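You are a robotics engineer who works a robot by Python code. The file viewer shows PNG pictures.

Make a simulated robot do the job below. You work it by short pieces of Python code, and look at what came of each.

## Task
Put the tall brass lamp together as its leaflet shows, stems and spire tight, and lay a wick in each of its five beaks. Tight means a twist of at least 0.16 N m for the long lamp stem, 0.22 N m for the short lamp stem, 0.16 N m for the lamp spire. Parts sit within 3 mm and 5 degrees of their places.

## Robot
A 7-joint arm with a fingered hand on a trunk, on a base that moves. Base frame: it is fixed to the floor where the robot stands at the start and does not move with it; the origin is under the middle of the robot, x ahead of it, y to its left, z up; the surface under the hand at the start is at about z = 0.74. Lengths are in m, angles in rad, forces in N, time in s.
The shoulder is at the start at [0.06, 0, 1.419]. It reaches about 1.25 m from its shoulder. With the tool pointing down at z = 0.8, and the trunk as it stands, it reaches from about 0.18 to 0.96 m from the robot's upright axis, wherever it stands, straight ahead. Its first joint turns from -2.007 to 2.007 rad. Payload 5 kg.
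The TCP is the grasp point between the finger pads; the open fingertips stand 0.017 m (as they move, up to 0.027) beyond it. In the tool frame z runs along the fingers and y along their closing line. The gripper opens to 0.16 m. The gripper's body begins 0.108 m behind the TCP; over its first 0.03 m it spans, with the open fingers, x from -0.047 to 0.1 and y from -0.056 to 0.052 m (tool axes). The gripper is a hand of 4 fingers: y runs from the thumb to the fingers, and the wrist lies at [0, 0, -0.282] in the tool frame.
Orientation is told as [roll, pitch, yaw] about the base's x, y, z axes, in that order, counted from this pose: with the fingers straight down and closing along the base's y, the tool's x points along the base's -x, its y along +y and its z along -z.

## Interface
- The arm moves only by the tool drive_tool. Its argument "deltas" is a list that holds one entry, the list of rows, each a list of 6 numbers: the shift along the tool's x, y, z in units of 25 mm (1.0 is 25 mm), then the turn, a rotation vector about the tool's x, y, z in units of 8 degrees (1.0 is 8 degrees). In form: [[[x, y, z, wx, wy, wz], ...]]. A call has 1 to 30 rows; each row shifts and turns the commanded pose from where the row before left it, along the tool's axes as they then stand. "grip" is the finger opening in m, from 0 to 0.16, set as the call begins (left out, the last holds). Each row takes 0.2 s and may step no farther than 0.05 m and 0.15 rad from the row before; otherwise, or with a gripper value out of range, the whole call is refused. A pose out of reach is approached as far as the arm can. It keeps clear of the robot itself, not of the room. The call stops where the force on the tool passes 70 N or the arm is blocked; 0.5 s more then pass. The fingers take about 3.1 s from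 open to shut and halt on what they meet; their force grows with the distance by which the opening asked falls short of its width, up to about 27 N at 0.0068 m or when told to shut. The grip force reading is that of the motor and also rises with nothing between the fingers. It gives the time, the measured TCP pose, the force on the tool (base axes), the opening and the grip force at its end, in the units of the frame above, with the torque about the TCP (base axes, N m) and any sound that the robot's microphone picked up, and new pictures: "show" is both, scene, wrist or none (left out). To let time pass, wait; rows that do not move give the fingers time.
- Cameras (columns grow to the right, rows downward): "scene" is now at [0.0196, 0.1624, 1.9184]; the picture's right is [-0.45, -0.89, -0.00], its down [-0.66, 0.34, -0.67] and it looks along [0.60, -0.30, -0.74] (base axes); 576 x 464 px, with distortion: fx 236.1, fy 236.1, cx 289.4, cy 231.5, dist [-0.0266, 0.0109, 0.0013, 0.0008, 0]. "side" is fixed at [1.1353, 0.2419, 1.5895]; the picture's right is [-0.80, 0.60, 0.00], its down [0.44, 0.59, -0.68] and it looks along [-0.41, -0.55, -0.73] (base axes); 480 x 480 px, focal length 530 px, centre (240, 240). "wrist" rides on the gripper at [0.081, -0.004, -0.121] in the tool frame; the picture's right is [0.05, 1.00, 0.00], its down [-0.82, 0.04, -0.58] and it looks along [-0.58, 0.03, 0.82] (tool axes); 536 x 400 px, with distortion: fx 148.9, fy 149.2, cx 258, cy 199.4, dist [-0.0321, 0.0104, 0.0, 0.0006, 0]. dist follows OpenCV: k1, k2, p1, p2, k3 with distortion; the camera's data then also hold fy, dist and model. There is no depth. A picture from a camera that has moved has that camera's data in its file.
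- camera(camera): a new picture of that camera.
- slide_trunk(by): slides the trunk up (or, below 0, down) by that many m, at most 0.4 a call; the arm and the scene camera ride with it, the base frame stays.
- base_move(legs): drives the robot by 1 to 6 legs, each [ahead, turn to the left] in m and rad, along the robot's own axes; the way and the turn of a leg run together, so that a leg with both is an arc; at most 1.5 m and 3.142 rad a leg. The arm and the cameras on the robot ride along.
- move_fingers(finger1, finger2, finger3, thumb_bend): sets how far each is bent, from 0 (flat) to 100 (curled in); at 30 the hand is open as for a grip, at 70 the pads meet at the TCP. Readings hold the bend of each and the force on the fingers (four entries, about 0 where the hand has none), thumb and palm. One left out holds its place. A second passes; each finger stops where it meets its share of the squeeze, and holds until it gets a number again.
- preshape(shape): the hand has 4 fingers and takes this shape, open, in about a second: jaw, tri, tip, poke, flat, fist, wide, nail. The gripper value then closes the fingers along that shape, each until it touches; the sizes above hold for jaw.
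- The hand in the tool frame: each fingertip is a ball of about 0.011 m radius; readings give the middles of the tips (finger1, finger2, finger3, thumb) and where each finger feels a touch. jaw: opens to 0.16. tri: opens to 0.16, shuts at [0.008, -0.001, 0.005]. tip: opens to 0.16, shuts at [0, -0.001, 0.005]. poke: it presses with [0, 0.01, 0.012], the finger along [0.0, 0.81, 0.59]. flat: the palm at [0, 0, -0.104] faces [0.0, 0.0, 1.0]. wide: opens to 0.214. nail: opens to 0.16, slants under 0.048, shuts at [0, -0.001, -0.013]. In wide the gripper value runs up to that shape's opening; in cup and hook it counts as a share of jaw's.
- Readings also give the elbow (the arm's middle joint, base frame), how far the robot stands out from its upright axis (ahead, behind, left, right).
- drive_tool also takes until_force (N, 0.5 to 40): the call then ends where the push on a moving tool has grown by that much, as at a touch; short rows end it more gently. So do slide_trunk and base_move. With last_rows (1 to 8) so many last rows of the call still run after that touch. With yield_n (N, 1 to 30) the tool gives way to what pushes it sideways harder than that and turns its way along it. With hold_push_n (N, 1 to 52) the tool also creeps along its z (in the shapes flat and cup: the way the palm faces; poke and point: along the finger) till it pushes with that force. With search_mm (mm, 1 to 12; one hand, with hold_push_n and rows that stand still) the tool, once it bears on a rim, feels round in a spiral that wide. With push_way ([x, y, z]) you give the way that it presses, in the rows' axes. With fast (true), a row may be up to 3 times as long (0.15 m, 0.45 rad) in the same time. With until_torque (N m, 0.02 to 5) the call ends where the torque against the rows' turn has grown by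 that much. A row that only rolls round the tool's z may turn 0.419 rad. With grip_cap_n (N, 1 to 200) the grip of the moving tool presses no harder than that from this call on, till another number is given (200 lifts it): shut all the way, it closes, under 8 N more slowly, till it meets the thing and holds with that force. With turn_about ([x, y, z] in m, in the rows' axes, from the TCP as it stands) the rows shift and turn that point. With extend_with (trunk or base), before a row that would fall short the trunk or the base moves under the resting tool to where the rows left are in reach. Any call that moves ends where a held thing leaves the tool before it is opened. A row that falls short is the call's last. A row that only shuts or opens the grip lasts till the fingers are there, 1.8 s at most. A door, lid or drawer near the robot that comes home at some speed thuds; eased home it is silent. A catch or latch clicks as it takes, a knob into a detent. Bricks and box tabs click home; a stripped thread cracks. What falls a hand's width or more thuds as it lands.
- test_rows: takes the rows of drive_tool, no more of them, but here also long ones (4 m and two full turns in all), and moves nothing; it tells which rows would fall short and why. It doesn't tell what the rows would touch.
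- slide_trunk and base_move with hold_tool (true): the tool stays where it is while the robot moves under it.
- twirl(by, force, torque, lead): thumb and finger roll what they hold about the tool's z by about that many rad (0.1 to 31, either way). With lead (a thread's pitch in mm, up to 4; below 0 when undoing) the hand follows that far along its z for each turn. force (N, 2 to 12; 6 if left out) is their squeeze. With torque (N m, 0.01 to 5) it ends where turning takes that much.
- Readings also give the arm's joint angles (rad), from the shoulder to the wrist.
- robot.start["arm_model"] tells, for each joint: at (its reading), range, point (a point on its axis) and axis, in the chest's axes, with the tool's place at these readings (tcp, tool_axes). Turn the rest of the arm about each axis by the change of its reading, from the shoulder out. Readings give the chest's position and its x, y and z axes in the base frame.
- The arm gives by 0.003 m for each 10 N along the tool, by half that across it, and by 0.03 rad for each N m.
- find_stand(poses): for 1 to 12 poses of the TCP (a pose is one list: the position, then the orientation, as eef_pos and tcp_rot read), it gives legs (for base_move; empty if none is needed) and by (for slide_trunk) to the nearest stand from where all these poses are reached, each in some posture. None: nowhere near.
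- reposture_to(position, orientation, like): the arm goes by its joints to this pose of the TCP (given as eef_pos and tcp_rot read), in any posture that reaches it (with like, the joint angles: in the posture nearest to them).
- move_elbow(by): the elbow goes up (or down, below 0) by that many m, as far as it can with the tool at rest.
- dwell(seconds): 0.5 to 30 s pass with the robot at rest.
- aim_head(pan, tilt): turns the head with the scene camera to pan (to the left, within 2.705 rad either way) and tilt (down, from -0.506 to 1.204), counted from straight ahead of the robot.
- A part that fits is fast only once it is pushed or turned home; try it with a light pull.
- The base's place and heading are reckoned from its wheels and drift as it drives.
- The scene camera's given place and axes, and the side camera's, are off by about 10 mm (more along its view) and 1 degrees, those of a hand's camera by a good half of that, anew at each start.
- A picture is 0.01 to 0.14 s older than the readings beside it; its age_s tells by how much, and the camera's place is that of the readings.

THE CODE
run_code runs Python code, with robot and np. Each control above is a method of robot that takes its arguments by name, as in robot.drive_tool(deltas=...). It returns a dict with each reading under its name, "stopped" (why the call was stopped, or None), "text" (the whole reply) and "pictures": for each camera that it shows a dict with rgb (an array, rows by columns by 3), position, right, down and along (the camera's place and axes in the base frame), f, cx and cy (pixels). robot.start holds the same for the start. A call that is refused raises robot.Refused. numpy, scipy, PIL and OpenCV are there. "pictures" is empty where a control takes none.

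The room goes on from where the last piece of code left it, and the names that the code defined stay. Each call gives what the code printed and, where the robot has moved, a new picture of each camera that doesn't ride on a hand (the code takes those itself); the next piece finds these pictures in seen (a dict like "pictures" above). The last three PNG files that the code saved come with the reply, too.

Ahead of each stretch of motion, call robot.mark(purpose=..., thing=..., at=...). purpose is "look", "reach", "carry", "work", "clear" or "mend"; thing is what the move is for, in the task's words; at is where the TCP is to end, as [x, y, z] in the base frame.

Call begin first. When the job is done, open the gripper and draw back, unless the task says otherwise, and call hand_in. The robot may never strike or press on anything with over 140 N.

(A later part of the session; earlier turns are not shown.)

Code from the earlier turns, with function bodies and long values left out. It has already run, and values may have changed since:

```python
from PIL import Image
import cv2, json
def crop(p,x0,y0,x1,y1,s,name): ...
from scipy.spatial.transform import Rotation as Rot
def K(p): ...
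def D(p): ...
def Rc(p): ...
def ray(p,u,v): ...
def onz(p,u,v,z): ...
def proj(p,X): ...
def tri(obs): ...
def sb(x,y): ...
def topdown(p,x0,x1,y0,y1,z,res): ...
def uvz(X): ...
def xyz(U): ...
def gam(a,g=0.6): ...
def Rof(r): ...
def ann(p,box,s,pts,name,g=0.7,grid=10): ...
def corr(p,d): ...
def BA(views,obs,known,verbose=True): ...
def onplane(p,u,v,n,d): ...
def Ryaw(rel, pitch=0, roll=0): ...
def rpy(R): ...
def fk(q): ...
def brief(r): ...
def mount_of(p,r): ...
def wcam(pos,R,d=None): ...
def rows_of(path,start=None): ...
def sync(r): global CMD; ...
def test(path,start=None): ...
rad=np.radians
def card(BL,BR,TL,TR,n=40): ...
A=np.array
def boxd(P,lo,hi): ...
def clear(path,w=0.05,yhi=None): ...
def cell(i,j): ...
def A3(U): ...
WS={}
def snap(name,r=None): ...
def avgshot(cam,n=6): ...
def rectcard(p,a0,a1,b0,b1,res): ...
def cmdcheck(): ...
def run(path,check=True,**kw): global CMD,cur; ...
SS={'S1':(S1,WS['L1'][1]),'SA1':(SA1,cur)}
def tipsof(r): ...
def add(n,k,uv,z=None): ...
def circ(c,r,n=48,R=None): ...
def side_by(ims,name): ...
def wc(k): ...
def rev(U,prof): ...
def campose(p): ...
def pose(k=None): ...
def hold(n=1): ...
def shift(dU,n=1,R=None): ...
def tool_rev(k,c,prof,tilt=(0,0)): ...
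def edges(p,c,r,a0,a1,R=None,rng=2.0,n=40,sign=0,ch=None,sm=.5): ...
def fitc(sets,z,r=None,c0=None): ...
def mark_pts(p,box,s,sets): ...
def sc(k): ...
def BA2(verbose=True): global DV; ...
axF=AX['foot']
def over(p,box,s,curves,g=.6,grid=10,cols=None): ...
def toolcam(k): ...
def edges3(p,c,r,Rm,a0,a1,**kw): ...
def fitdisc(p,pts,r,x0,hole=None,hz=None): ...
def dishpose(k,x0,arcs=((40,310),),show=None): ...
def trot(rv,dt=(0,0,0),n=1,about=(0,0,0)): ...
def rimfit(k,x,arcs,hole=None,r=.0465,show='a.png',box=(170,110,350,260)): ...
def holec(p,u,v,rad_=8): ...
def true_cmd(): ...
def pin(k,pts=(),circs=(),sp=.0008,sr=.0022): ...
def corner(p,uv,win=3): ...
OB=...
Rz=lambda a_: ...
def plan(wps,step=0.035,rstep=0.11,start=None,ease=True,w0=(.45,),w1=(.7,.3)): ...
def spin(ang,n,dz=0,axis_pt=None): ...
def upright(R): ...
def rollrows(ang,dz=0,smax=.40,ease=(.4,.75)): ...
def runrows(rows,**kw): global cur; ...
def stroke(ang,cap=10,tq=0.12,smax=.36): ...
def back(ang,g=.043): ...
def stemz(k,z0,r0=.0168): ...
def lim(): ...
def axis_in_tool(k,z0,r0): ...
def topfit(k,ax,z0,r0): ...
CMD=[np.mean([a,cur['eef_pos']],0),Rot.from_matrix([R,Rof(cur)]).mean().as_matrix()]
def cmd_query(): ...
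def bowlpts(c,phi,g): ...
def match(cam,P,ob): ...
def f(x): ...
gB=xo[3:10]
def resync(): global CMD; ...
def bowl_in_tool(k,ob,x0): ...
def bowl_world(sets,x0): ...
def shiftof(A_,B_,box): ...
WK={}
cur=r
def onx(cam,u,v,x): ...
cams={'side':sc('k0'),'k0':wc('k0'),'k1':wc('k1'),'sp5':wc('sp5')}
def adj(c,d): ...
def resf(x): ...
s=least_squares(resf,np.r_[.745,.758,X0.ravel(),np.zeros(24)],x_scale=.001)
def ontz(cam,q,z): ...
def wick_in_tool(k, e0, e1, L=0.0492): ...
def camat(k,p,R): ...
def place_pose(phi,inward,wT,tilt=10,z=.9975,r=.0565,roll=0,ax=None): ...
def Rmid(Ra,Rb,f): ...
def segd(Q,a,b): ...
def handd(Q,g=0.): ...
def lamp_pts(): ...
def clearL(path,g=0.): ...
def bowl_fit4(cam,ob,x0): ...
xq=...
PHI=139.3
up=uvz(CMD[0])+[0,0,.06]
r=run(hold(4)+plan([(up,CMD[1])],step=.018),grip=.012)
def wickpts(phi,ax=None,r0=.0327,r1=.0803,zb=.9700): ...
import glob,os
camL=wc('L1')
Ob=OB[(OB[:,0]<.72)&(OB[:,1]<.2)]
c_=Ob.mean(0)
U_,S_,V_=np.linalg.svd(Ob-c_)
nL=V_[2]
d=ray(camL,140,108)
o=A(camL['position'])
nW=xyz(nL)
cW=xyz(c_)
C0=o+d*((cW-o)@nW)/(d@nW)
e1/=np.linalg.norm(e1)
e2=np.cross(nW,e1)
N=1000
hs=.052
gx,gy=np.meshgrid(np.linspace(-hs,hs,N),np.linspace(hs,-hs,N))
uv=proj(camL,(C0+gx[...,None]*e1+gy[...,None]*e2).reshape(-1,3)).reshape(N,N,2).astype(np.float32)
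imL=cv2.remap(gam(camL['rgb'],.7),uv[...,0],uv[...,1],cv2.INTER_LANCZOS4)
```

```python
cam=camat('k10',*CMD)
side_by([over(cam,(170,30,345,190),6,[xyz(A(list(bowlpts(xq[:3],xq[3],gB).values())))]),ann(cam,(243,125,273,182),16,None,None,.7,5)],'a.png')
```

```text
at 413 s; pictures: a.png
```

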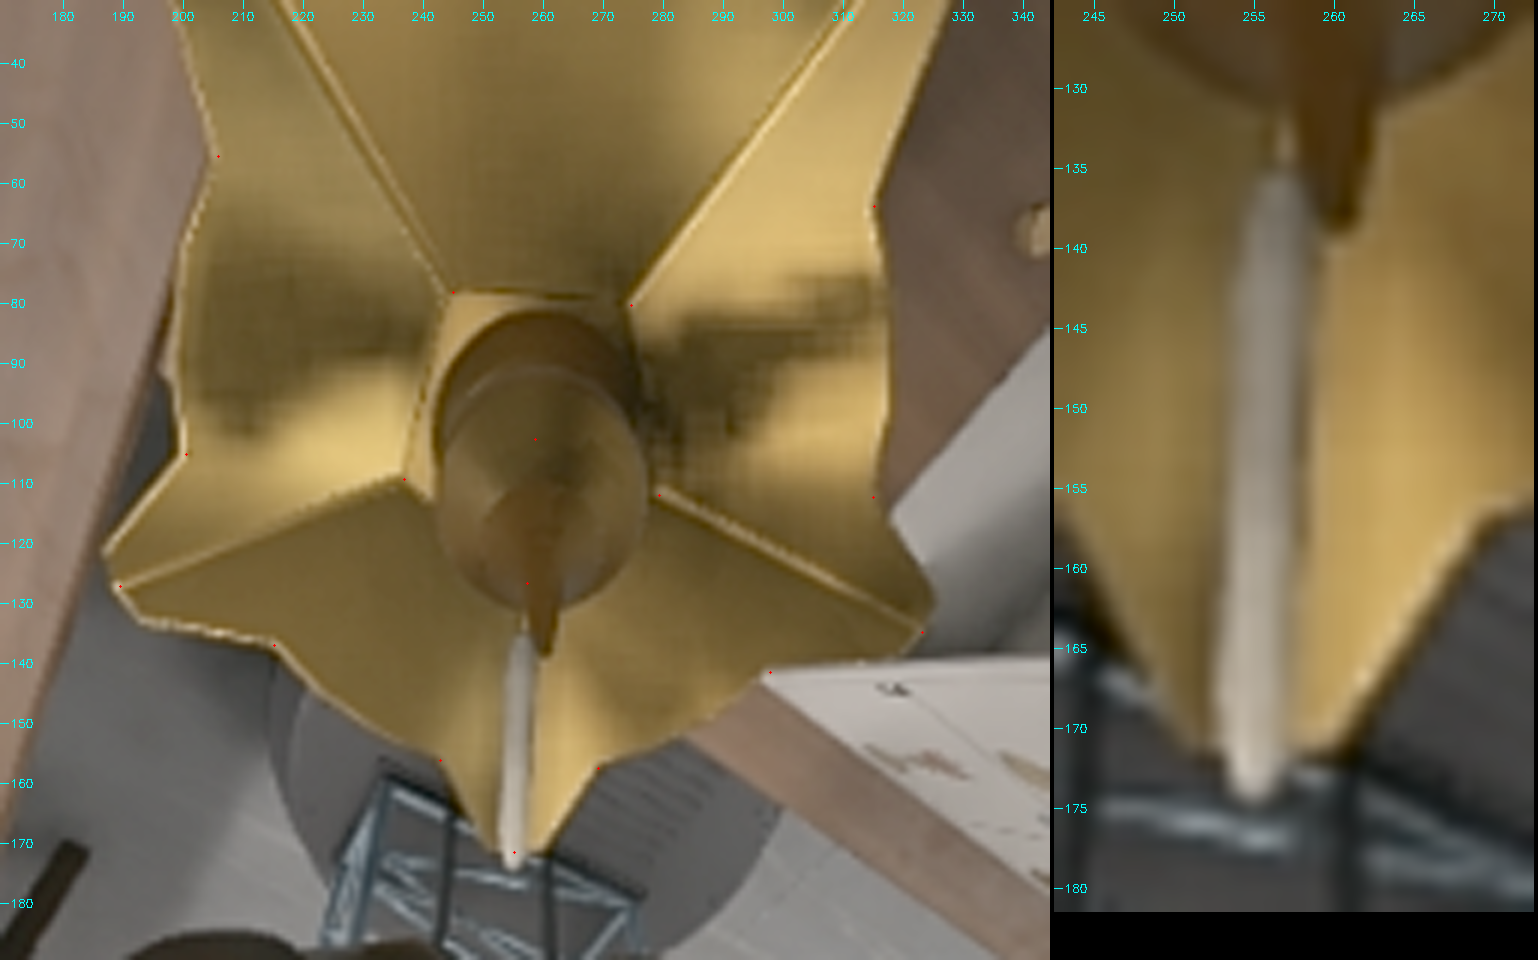

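```python
ZW=.760
WC={i:(WK[i].mean(0)[:2]+[.0003,-.0011]) for i in WK};WD={i:np.degrees(np.arctan2(*(WK[i][1]-WK[i][0])[[1,0]])) for i in WK}
cs=adj(cams['side'],s.x[30:36]) if 0 else sc('k10')
side_by([ann(cs,(165,395,245,445),16,None,None,.8,5)],'a.png')
def rack_pts(pegs=True):
    P=[]
    for v0 in (.3886-.0157,.3886-.0135,.3886-.0113,.3886+.0113,.3886+.0135,.3886+.0157):
        uu=np.arange(.774,.9435,.001);P.append(np.c_[uu,np.full(len(uu),v0),np.full(len(uu),ZW-.0026+(.0028 if pegs else 0))])
    return np.vstack(P)
def wick_line(i):
    t=np.linspace(-.022,.022,45);return np.c_[WC[i][0]+t*np.cos(rad(WD[i])),WC[i][1]+t*np.sin(rad(WD[i])),np.full(45,ZW)]
def pick_pose(i,lean,yaw=None,g=(0,-.0015,-.0045),c=None,zw=None):
    yaw=WD[i]-180 if yaw is None else yaw
    R=Ryaw(rad(yaw))@Rot.from_rotvec([-rad(lean),0,0]).as_matrix()
    c=WC[i] if c is None else c
    return A([c[0],c[1],ZW if zw is None else zw])-uvz(R@A(g)),R
def fingd(P,p,R,op):
    Q=(xyz(P)-xyz(p))@R;h=op/2
    f=min(segd(Q,(0,.0091+h,-.0115),(0,.034+h,-.0192)),segd(Q,(0,.034+h,-.0192),(0,.064+h,-.05)))-.010
    t=min(segd(Q,(0,-.0134-h,-.0134),(0,-.0365-h,-.020)),segd(Q,(0,-.0365-h,-.020),(0,-.068-h,-.05)))-.012
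    sp=min(segd(Q,(x,.04,-.11),(x,y,z)) for x in (-.03,.03) for y,z in ((.125,-.014),(.117,-.0075)))-.010
    return A([f,t,sp])*1000
for lean in (0,4,8,12,15,18):
    p,R=pick_pose(2,lean,yaw=-90,g=(0,-.0005,-.0045))
    print(lean,uvz(R[:,2]).round(2),'w1',(fingd(wick_line(1),p,R,.004)-2.65).round(1),'w3',(fingd(wick_line(3),p,R,.004)-2.65).round(1),'rail',fingd(rack_pts(False),p,R,.004).round(1),'peg',fingd(rack_pts(),p,R,.004).round(1))
print(WC,WD)
```

```text
0 [ 0.  0. -1.] w1 [-3.8 20.2 68.3] w3 [ 60.7  14.8 130. ] rail [ 4.6  3.9 60. ] peg [ 2.9  2.  58.3]
4 [ 0.07  0.   -1.  ] w1 [-2.6 20.5 69.1] w3 [ 60.3  11.6 127.4] rail [ 5.1  3.1 61.7] peg [ 3.3  1.3 59.9]
8 [ 0.14  0.   -0.99] w1 [-1.4 20.8 70. ] w3 [ 59.8   8.1 124.7] rail [ 5.6  2.4 63.5] peg [ 3.8  0.7 61.5]
12 [ 0.21  0.   -0.98] w1 [-0.2 21.  71. ] w3 [ 59.3   4.5 121.7] rail [ 6.1  1.7 65.4] peg [ 4.2  0.2 63.3]
15 [ 0.26  0.   -0.97] w1 [ 0.6 21.2 71.7] w3 [ 58.9   1.6 119.3] rail [ 6.5  1.2 66.9] peg [ 4.5 -0.2 64.7]
18 [ 0.31  0.   -0.95] w1 [ 1.5 21.3 72.5] w3 [ 58.5  -1.4 116.9] rail [ 6.9  0.3 68.5] peg [ 4.8 -0.7 66.2]
{1: array([0.9259, 0.3875]), 2: array([0.9071, 0.3882]), 3: array([0.8415, 0.3886]), 4: array([0.8094, 0.3892]), 5: array([0.7796, 0.3889])} {1: np.float64(90.22591290067155), 2: np.float64(84.10071921963474), 3: np.float64(70.66424638681278), 4: np.float64(74.34054942721414), 5: np.float64(89.76038628296078)}
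at 413 s; pictures: a.png
```

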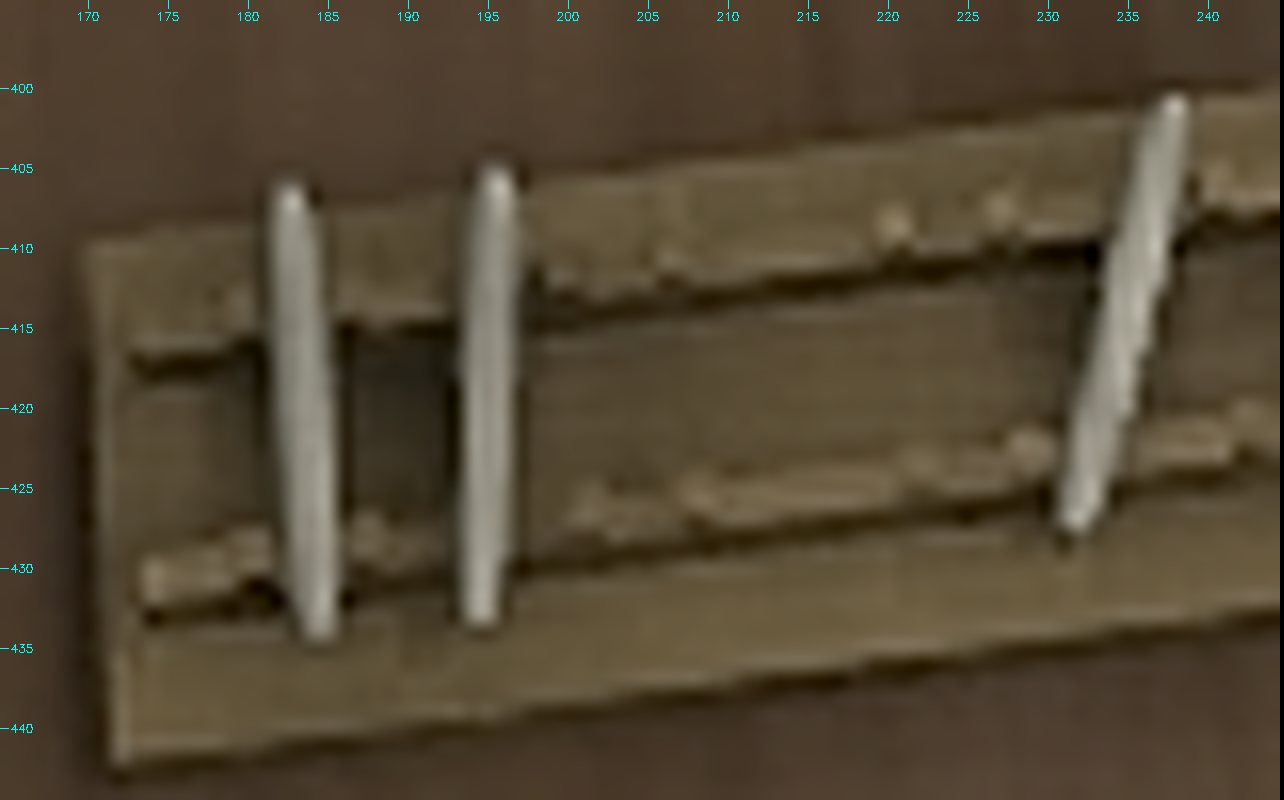

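```python
pk,Rk=pick_pose(2,13.5,yaw=-91,g=(0,-.0008,-.0045))
hov=pk-uvz(Rk[:,2])*.028
pa=uvz(CMD[0]);Ra=CMD[1].copy()
path=plan([(pa+[.012,.005,.04],Rmid(Ra,Ryaw(rad(-100)),.1)),([.64,.345,1.113],Rmid(Ra,Ryaw(rad(-100)),.55)),([.745,.382,1.075],Ryaw(rad(-98),rad(2))),([.835,.391,.95],Rmid(Ryaw(rad(-92)),Rk,.6)),(hov-uvz(Rk[:,2])*.05,Rk),(hov,Rk)],step=.035,rstep=.11)
print(len(path));clear(path,.01,yhi=.135);clearL(path,.012)
robot.mark(purpose='reach',thing='wick',at=A3(pk))
r=run(path,grip=.005);print(r['fingertips'],r['bend'])
WS['m1']=(avgshot('wrist',10),cur);SS['m1']=(avgshot('side'),cur);pose('m1')
cam=camat('m1',*CMD)
side_by([over(cam,(195,145,315,225),11,[xyz(wick_line(i)[::11]) for i in (1,2,3)])],'a.png')
```

```text
20
leaflet mm [ 68  88  96 100 111 130 150 127  98  70  47  41  46  49  48  47  39  38  38  38] wall min 38
lamp mm [ 43  48  48  48  51  58  65  76  85  89  80  73  69  78  95 101 105 113 113 112]
t 417.1 stop None uvz [0.903  0.3881 0.7848] yawrel -91.0 zaxis [ 0.233 -0.002 -0.973] F [-0.6, -0.1, -1.1] T [0.03, -0.05, 0.0] w 0.0042 ff 0.1 q [-0.6   1.36 -0.21  1.51  0.66  0.1   0.01]
  err mm [ 0.6 -0.2  1.8] rot [0.002 0.001 0.   ]
  TEXT ["joints allow a turn about the tool's z of: [3.491, -4.712]"]
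[[0.0295, 0.1238, -0.0138], [0.0, 0.0123, -0.0107], [-0.0302, 0.1255, -0.0152], [0.0, -0.0152, -0.0139]] [2.0, 73.0, 1.0, 60.0]
campose [0.9035 0.3893 0.7828] z [ 0.2317 -0.0028 -0.9728] vs CMD [ 1.2  1.  -0.2] [ 0.0016  0.0017 -0.001 ]
at 417 s; pictures: scene, side, a.png
```

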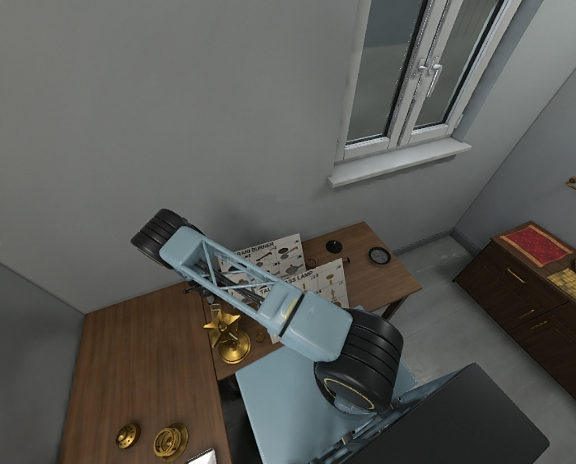

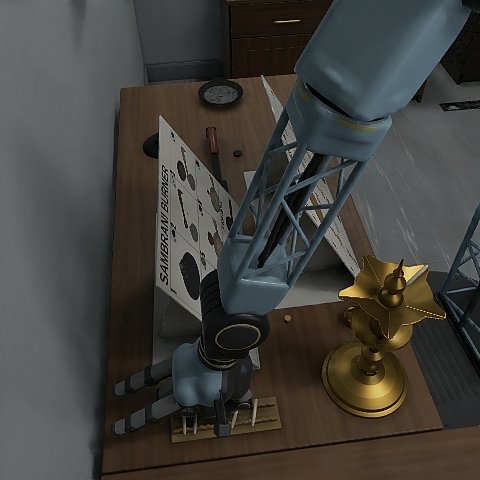

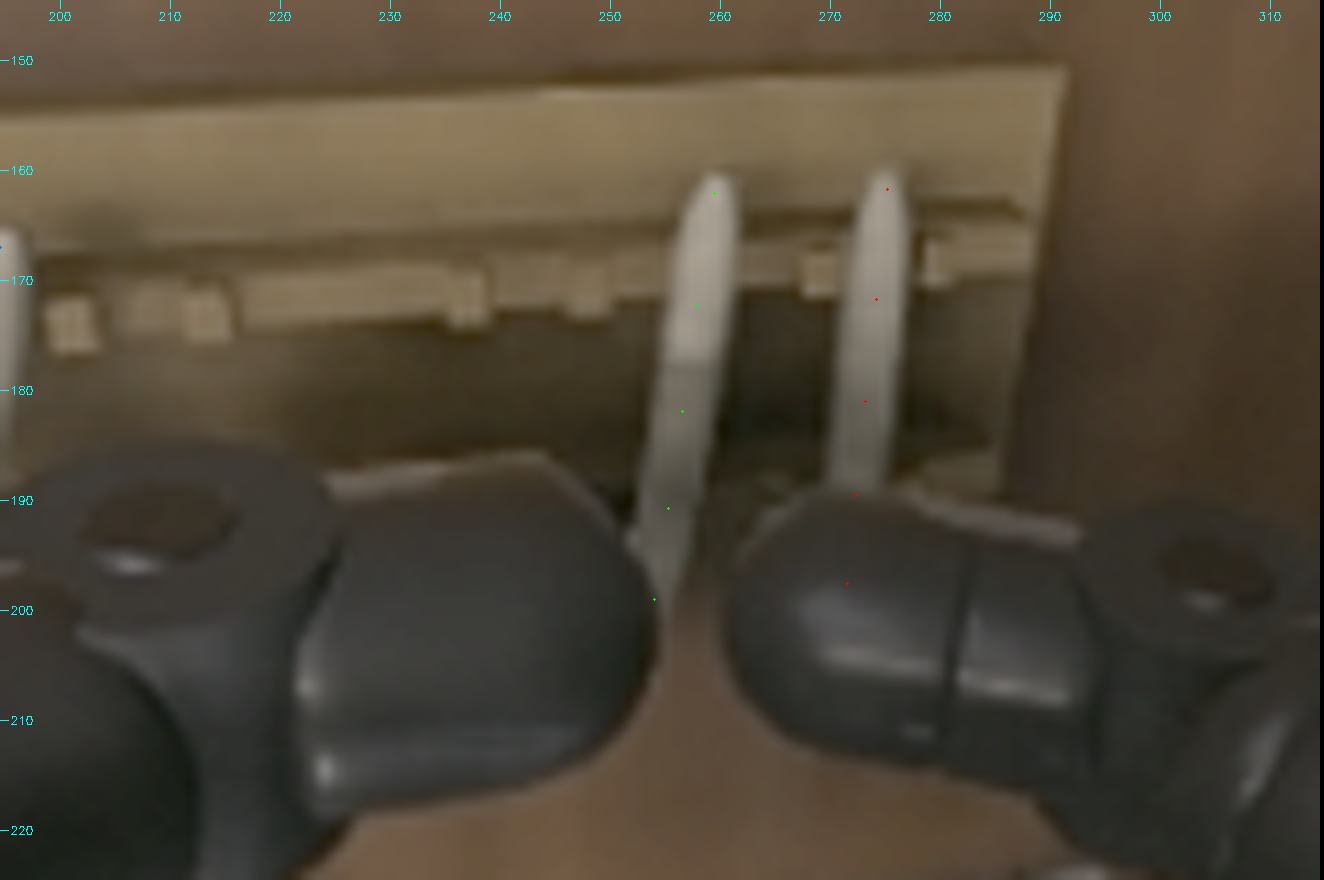

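```python
pk2=pk+[.0002,0,0]
r=run(plan([(pk2,Rk)],step=.005),until_force=2.5);print(r['fingertips'],r.get('touch'),r['finger forces'])
WS['m2']=(avgshot('wrist',10),cur)
if r['stopped']: resync()
cam=camat('m2',*CMD)
side_by([over(cam,(195,150,315,230),11,[xyz(wick_line(i)[::11]) for i in (1,2,3)])],'a.png')
```

```text
t 419.5 stop stopped in row 8: the force on the tool changed by as much as was asked; the commanded pose now lies on the row's line, as far along as the tool got uvz [0.9086 0.3887 0.7559] yawrel -91.0 zaxis [ 0.233 -0.002 -0.973] F [-0.2, -0.5, 2.3] T [0.02, 0.05, 0.09] w 0.0038 ff 0.0 q [-0.59  1.42 -0.21  1.45  0.66  0.11  0.02]
  err mm [-0.5  0.5  0.1] rot [0.002 0.001 0.   ]
  TEXT ['touch: [-, -, -, [0.0044, -0.0412, -0.0105]]', "joints allow a turn about the tool's z of: [3.491, -4.712]", "stopped in row 8: the force on the tool changed by as much as was asked; the commanded pose now lies on the row's line, as far along as the tool got"]
[[0.0295, 0.1238, -0.0138], [0.0, 0.0123, -0.0107], [-0.0302, 0.1255, -0.0152], [0.0, -0.0152, -0.0139]] [None, None, None, [0.0044, -0.0412, -0.0105]] [0.0, 0.1, 0.0, 0.0, 1.6, 0.1]
at 420 s; pictures: scene, side, a.png
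```

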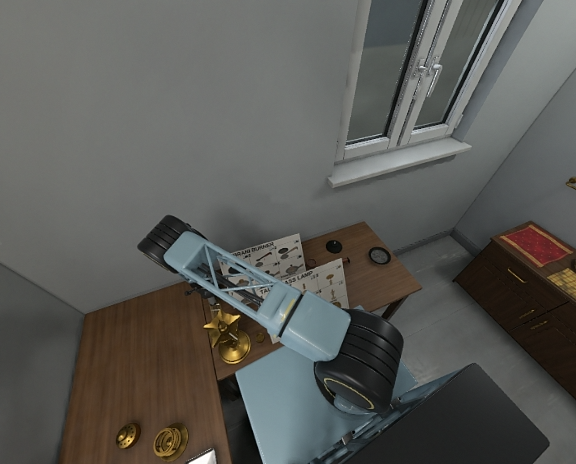

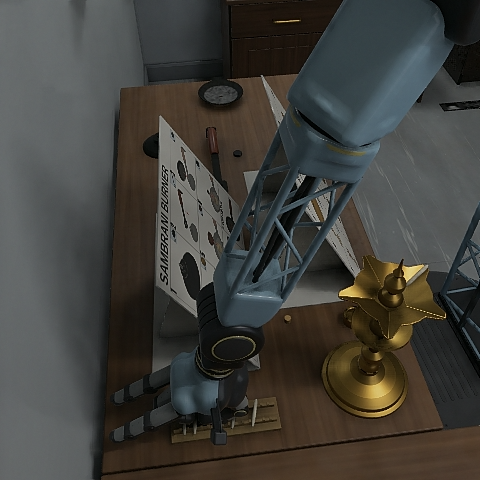

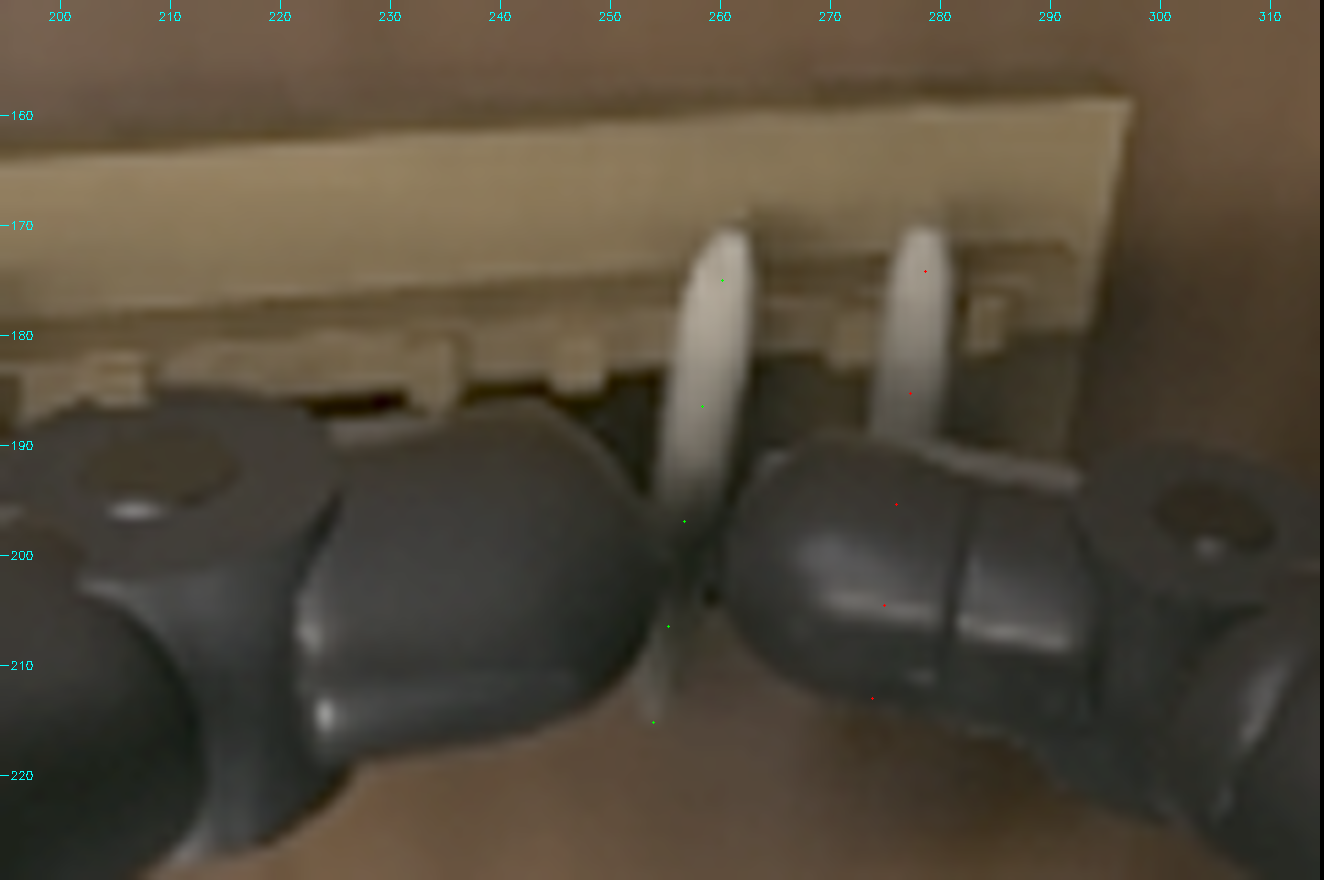

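```python
print(uvz(CMD[0]),pk2)
P0,P1=wick_in_tool('m2',(253.7,215.2),(261.2,170.2))
wick_in_tool('k5',(255.4,216.7),(257.7,171.8))
ca=camat('m1',xyz(hov),Rk);cb=camat('m2',*CMD)
for a_,b_ in [((259.8,160.2),(261.2,170.2)),((275.2,159.8),(278.8,169.8)),((291.8,150.3),(297.5,158.3))]:
    X,res=tri([(ca,*a_),(cb,*b_)]);print(uvz(X).round(4),((X-CMD[0])@CMD[1]*1000).round(1),res)
side_by([ann(wc('k5'),(240,165,280,222),15,None,None,.45,5),ann(wc('m2'),(240,165,280,222),15,None,None,.45,5)],'a.png')
```

```text
[0.9085 0.3889 0.7566] [0.9091 0.3882 0.7558]
ends mm [-24.6  -2.5  -1.8] [24.3  2.  -0.5] centre [-0.1 -0.3 -1.2]
ends mm [-25.1  -0.8  -3.5] [24.1 -1.  -3.5] centre [-0.5 -0.9 -3.5]
[0.918  0.4008 0.7311] [12.   3.1 26.9] [array([ 0.3, -0.1]), array([-0.4,  0.1])]
[0.9346 0.4031 0.7382] [14.6 20.8 23.9] [array([ 0.3, -0.1]), array([-0.4,  0.1])]
[0.9579 0.4109 0.7301] [22.8 41.5 37.2] [array([ 0.3, -0.2]), array([-0.3,  0.2])]
at 420 s; pictures: a.png
```

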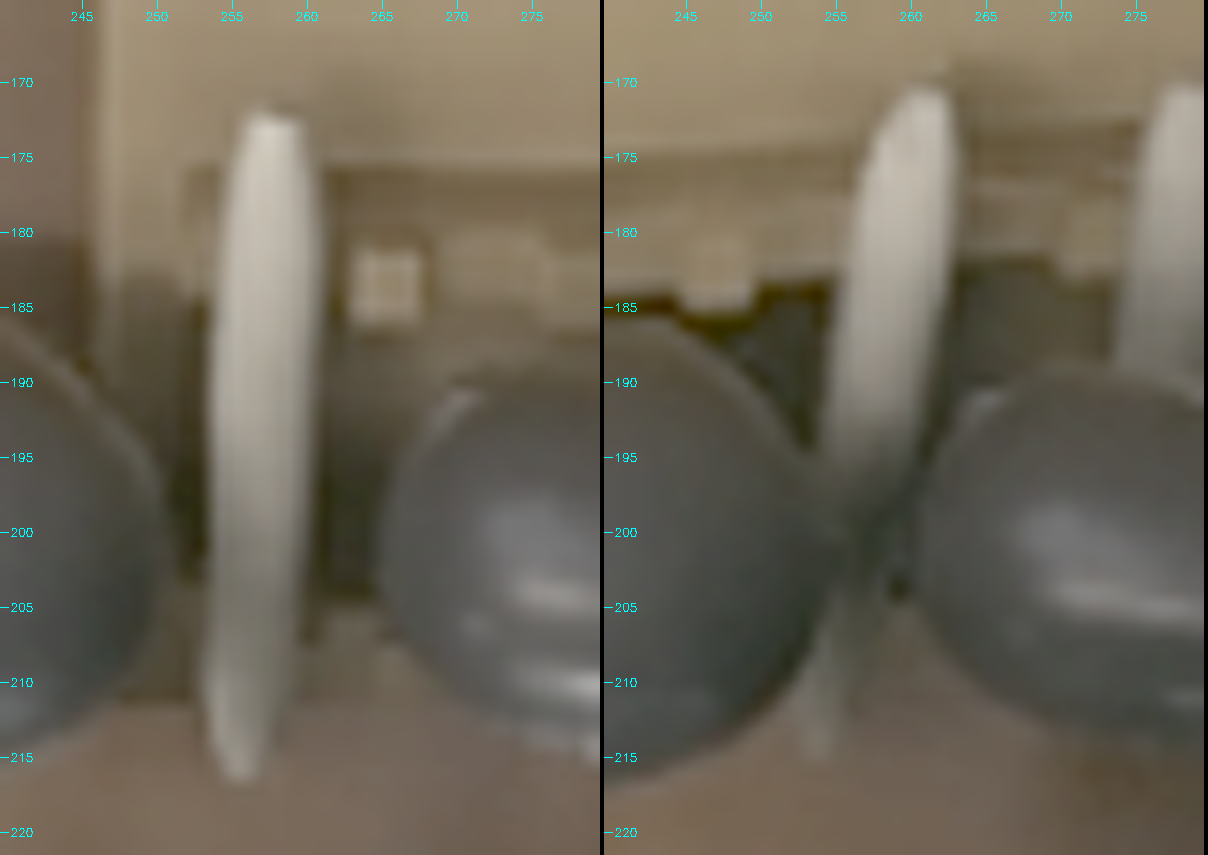

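```python
SS['m2']=(avgshot('side',10),cur)
print(shiftof(SS['k10'][0],SS['m2'][0],(250,392,288,436)),shiftof(SS['k10'][0],SS['m2'][0],(168,430,205,447)),shiftof(SS['k10'][0],SS['m1'][0],(250,392,288,436)))
side_by([ann(sc('m2'),(165,385,290,450),11,None,None,.6,10)],'a.png')
WS['m2']=(avgshot('wrist',16),cur)
cb=camat('m2',*CMD);ca=camat('m1',xyz(hov),Rk)
side_by([ann(wc('m1'),(140,135,320,230),8,None,None,.6,10)],'b.png');side_by([ann(wc('m2'),(140,135,320,230),8,None,None,.6,10)],'c.png')
```

```text
[0.07 0.26] [0.07 0.24] [ 0.07 -0.01]
at 420 s; pictures: a.png, b.png, c.png
```

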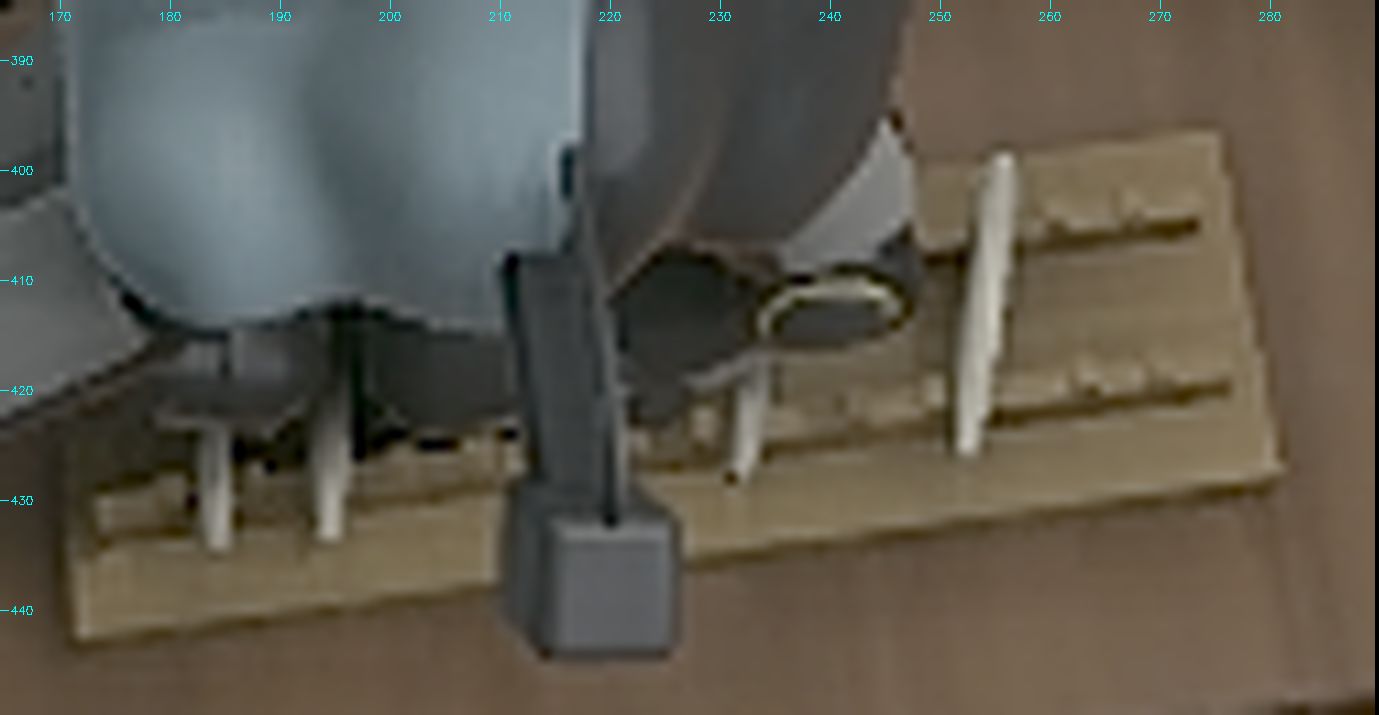

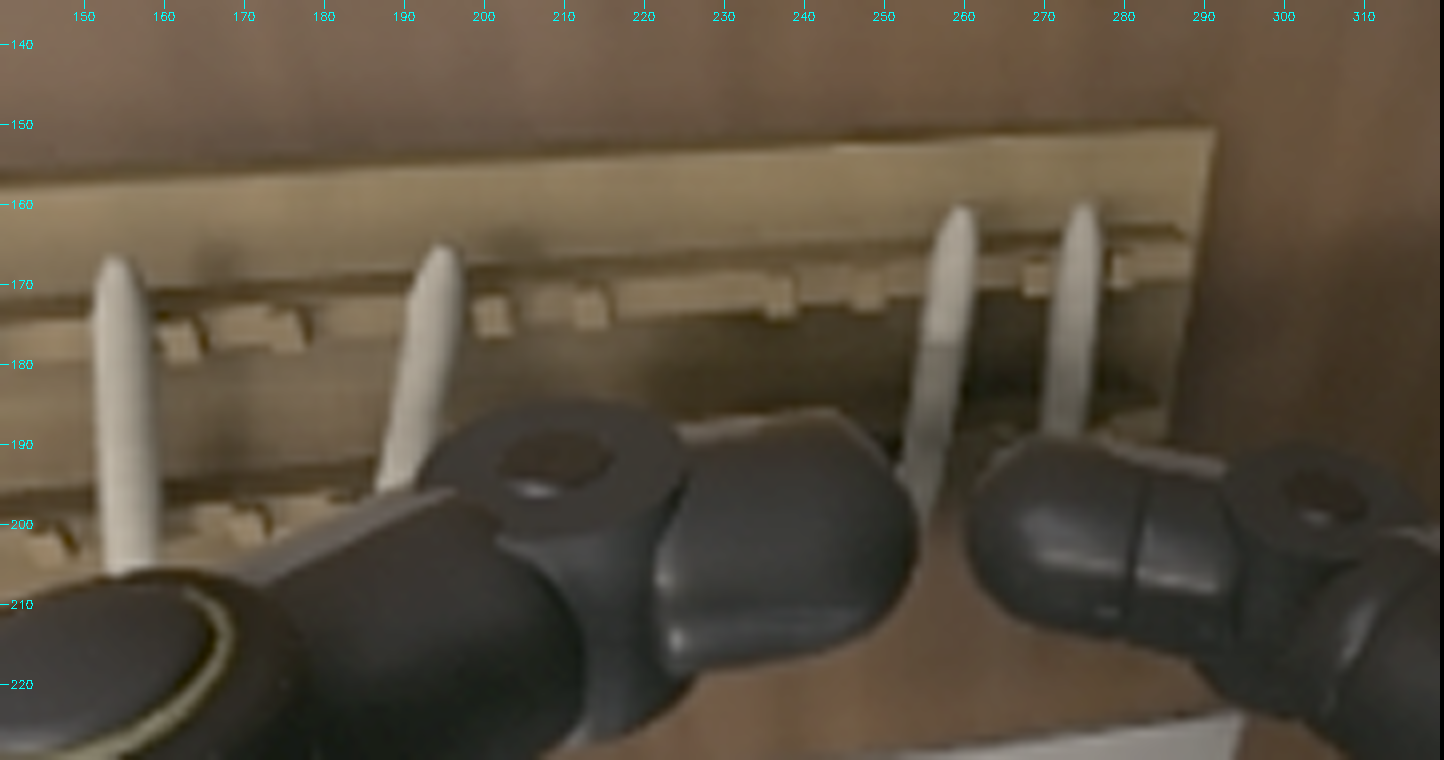

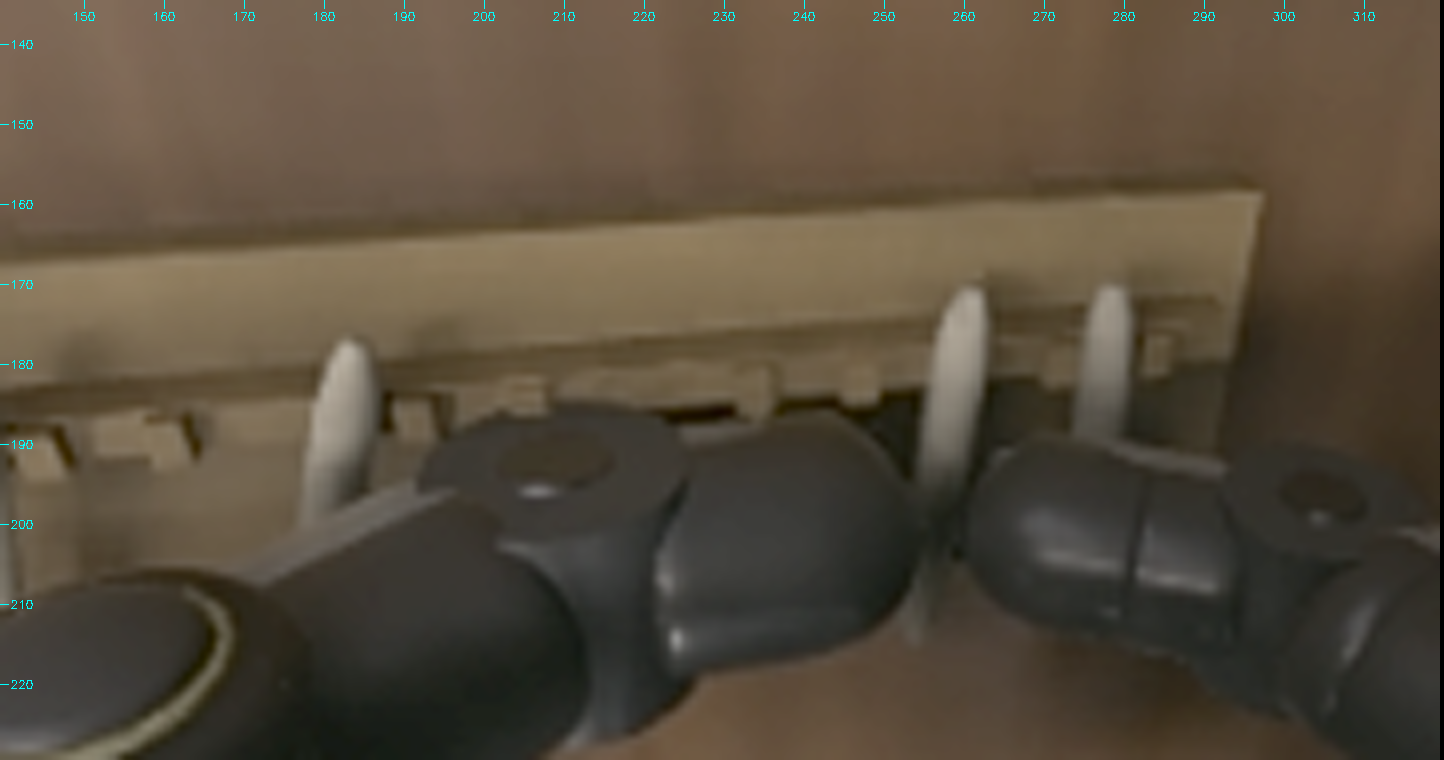

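```python
path=trot([rad(4.5),0,0],dt=(.0004,.0005,-.0002),n=4,about=(0,-.041,-.0105))
robot.mark(purpose='reach',thing='wick',at=A3(uvz(path[-1][0])))
r=run(path,until_force=4);print(r['fingertips'],r.get('touch'),r['finger forces'])
WS['m3']=(avgshot('wrist',16),cur)
if r['stopped']: resync()
side_by([ann(wc('k5'),(240,165,290,222),14,None,None,.45,5),ann(wc('m3'),(240,165,290,222),14,None,None,.45,5)],'a.png')
```

```text
t 420.9 stop None uvz [0.9093 0.3894 0.7545] yawrel -91.0 zaxis [ 0.156 -0.003 -0.988] F [0.1, -0.4, 3.0] T [-0.02, -0.06, 0.01] w 0.0056 ff 0.1 q [-0.6   1.44 -0.24  1.4   0.65  0.23  0.03]
  err mm [0.5 0.1 0.9] rot [0. 0. 0.]
  TEXT ['touch: [-, [0.0004, 0.0191, -0.0044], -, -]', "joints allow a turn about the tool's z of: [3.316, -4.538]"]
[[0.0295, 0.1238, -0.0138], [0.0003, 0.0121, -0.012], [-0.0302, 0.1255, -0.0152], [0.0006, -0.0155, -0.0138]] [None, [0.0004, 0.0191, -0.0044], None, None] [0.0, 2.6, 0.0, 0.0, 0.1, 0.0]
at 421 s; pictures: scene, side, a.png
```

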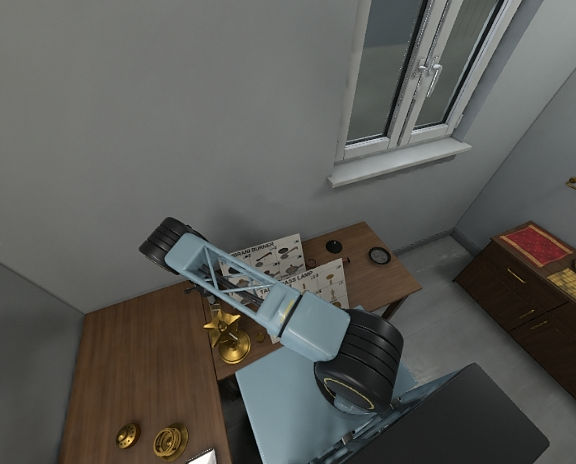

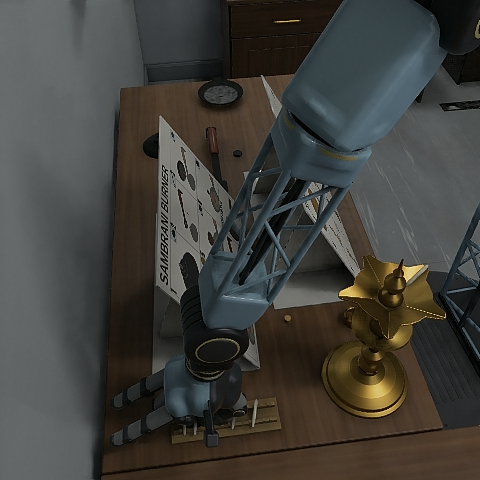

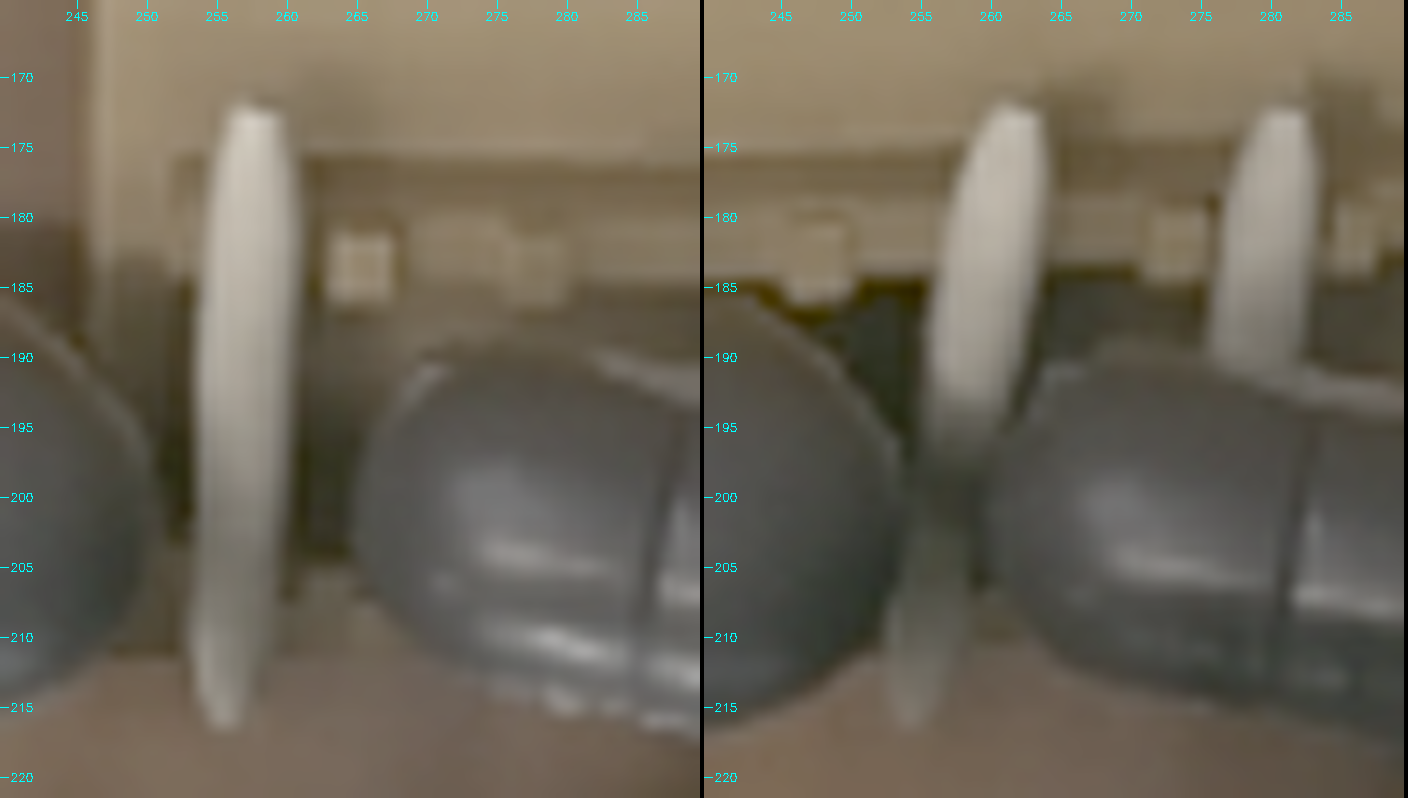

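```python
r=run(hold(1),grip=0.0,grip_cap_n=5);print(r['fingertips'],r.get('touch'),r['finger forces'],r['bend'])
WS['m4']=(avgshot('wrist',10),cur)
side_by([ann(wc('k6'),(240,165,290,222),14,None,None,.45,5),ann(wc('m4'),(240,165,290,222),14,None,None,.45,5)],'a.png')
```

```text
t 421.8 stop None uvz [0.9092 0.3896 0.7544] yawrel -91.0 zaxis [ 0.156 -0.003 -0.988] F [0.0, -0.2, 1.4] T [-0.02, 0.01, -0.04] w 0.0004 ff 4.7 q [-0.6   1.44 -0.24  1.4   0.65  0.23  0.03]
  err mm [0.5 0.3 0.8] rot [0. 0. 0.]
  TEXT ['mean force: [-0.28, 0.07, 3.3]', 'touch: [-, [0.0, 0.0066, -0.0055], -, [0.0002, -0.0031, -0.0067]]', "joints allow a turn about the tool's z of: [3.316, -4.538]"]
[[0.0303, 0.1172, -0.0085], [0.0004, 0.0095, -0.0129], [-0.03, 0.1185, -0.0094], [0.0, -0.0117, -0.0139]] [None, [0.0, 0.0066, -0.0055], None, [0.0002, -0.0031, -0.0067]] [0.0, 5.0, 0.0, 0.1, 4.0, 0.0] [8.0, 75.0, 7.0, 86.0]
at 422 s; pictures: scene, side, a.png
```

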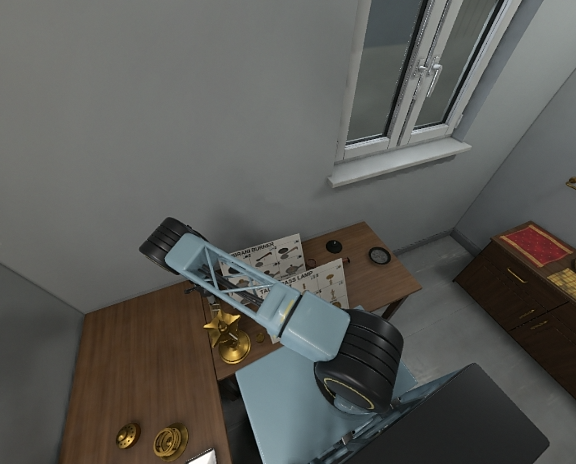

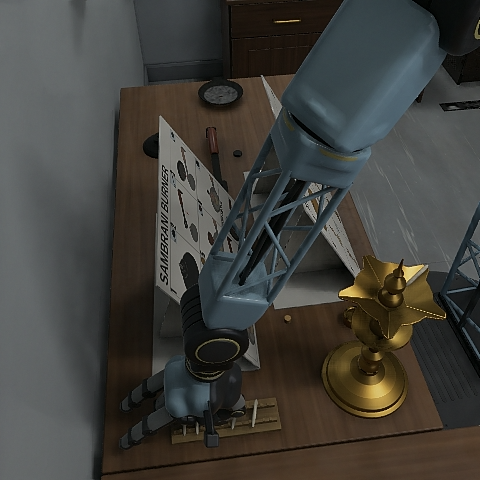

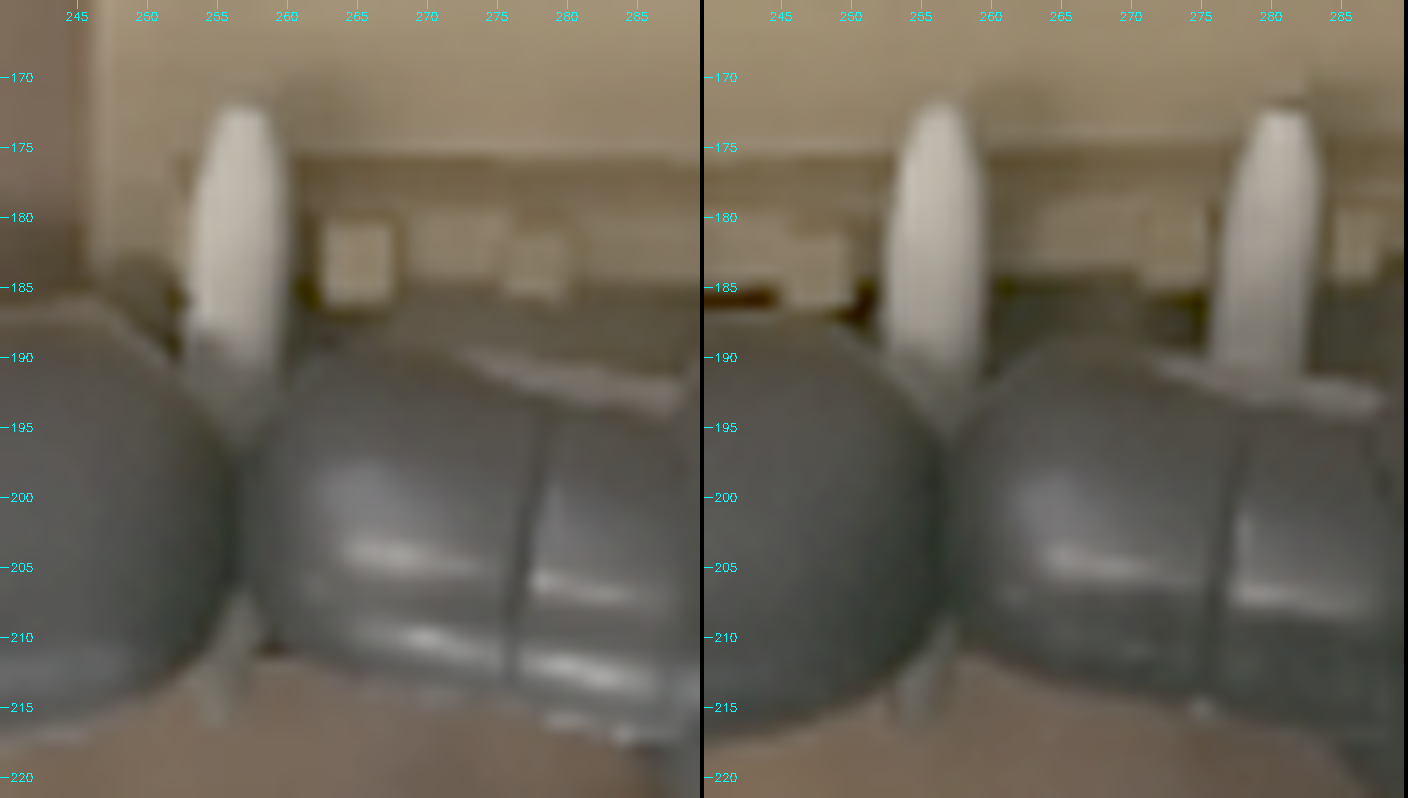

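```python
up=uvz(CMD[0])+[-.002,0,.024]
robot.mark(purpose='carry',thing='wick',at=A3(up))
r=run(plan([(up,CMD[1])],step=.007));print(r['fingertips'],r.get('touch'),r['finger forces'],r['bend'])
WS['m5']=(avgshot('wrist',10),cur);SS['m5']=(avgshot('side'),cur)
side_by([ann(wc('k7'),(240,150,290,222),12,None,None,.45,5),ann(wc('m5'),(240,150,300,222),12,None,None,.45,5)],'a.png')
```

```text
t 423.7 stop None uvz [0.907  0.3892 0.779 ] yawrel -91.0 zaxis [ 0.155 -0.003 -0.988] F [-0.2, -0.8, -0.2] T [-0.02, 0.0, 0.01] w 0.0 ff 4.8 q [-0.6   1.39 -0.24  1.44  0.64  0.23  0.03]
  err mm [ 0.2 -0.2  1.4] rot [0.    0.001 0.   ]
  TEXT ['touch: [-, [-0.0012, 0.0009, -0.0047], -, [-0.0008, -0.0017, -0.0067]]', "joints allow a turn about the tool's z of: [3.316, -4.538]"]
[[0.03, 0.1003, 0.0016], [-0.0005, 0.0084, -0.0129], [-0.03, 0.1001, 0.0019], [0.0002, -0.0099, -0.0145]] [None, [-0.0012, 0.0009, -0.0047], None, [-0.0008, -0.0017, -0.0067]] [0.0, 2.3, 0.0, 0.0, 2.6, 0.0] [23.0, 75.0, 23.0, 86.0]
at 424 s; pictures: scene, side, a.png
```

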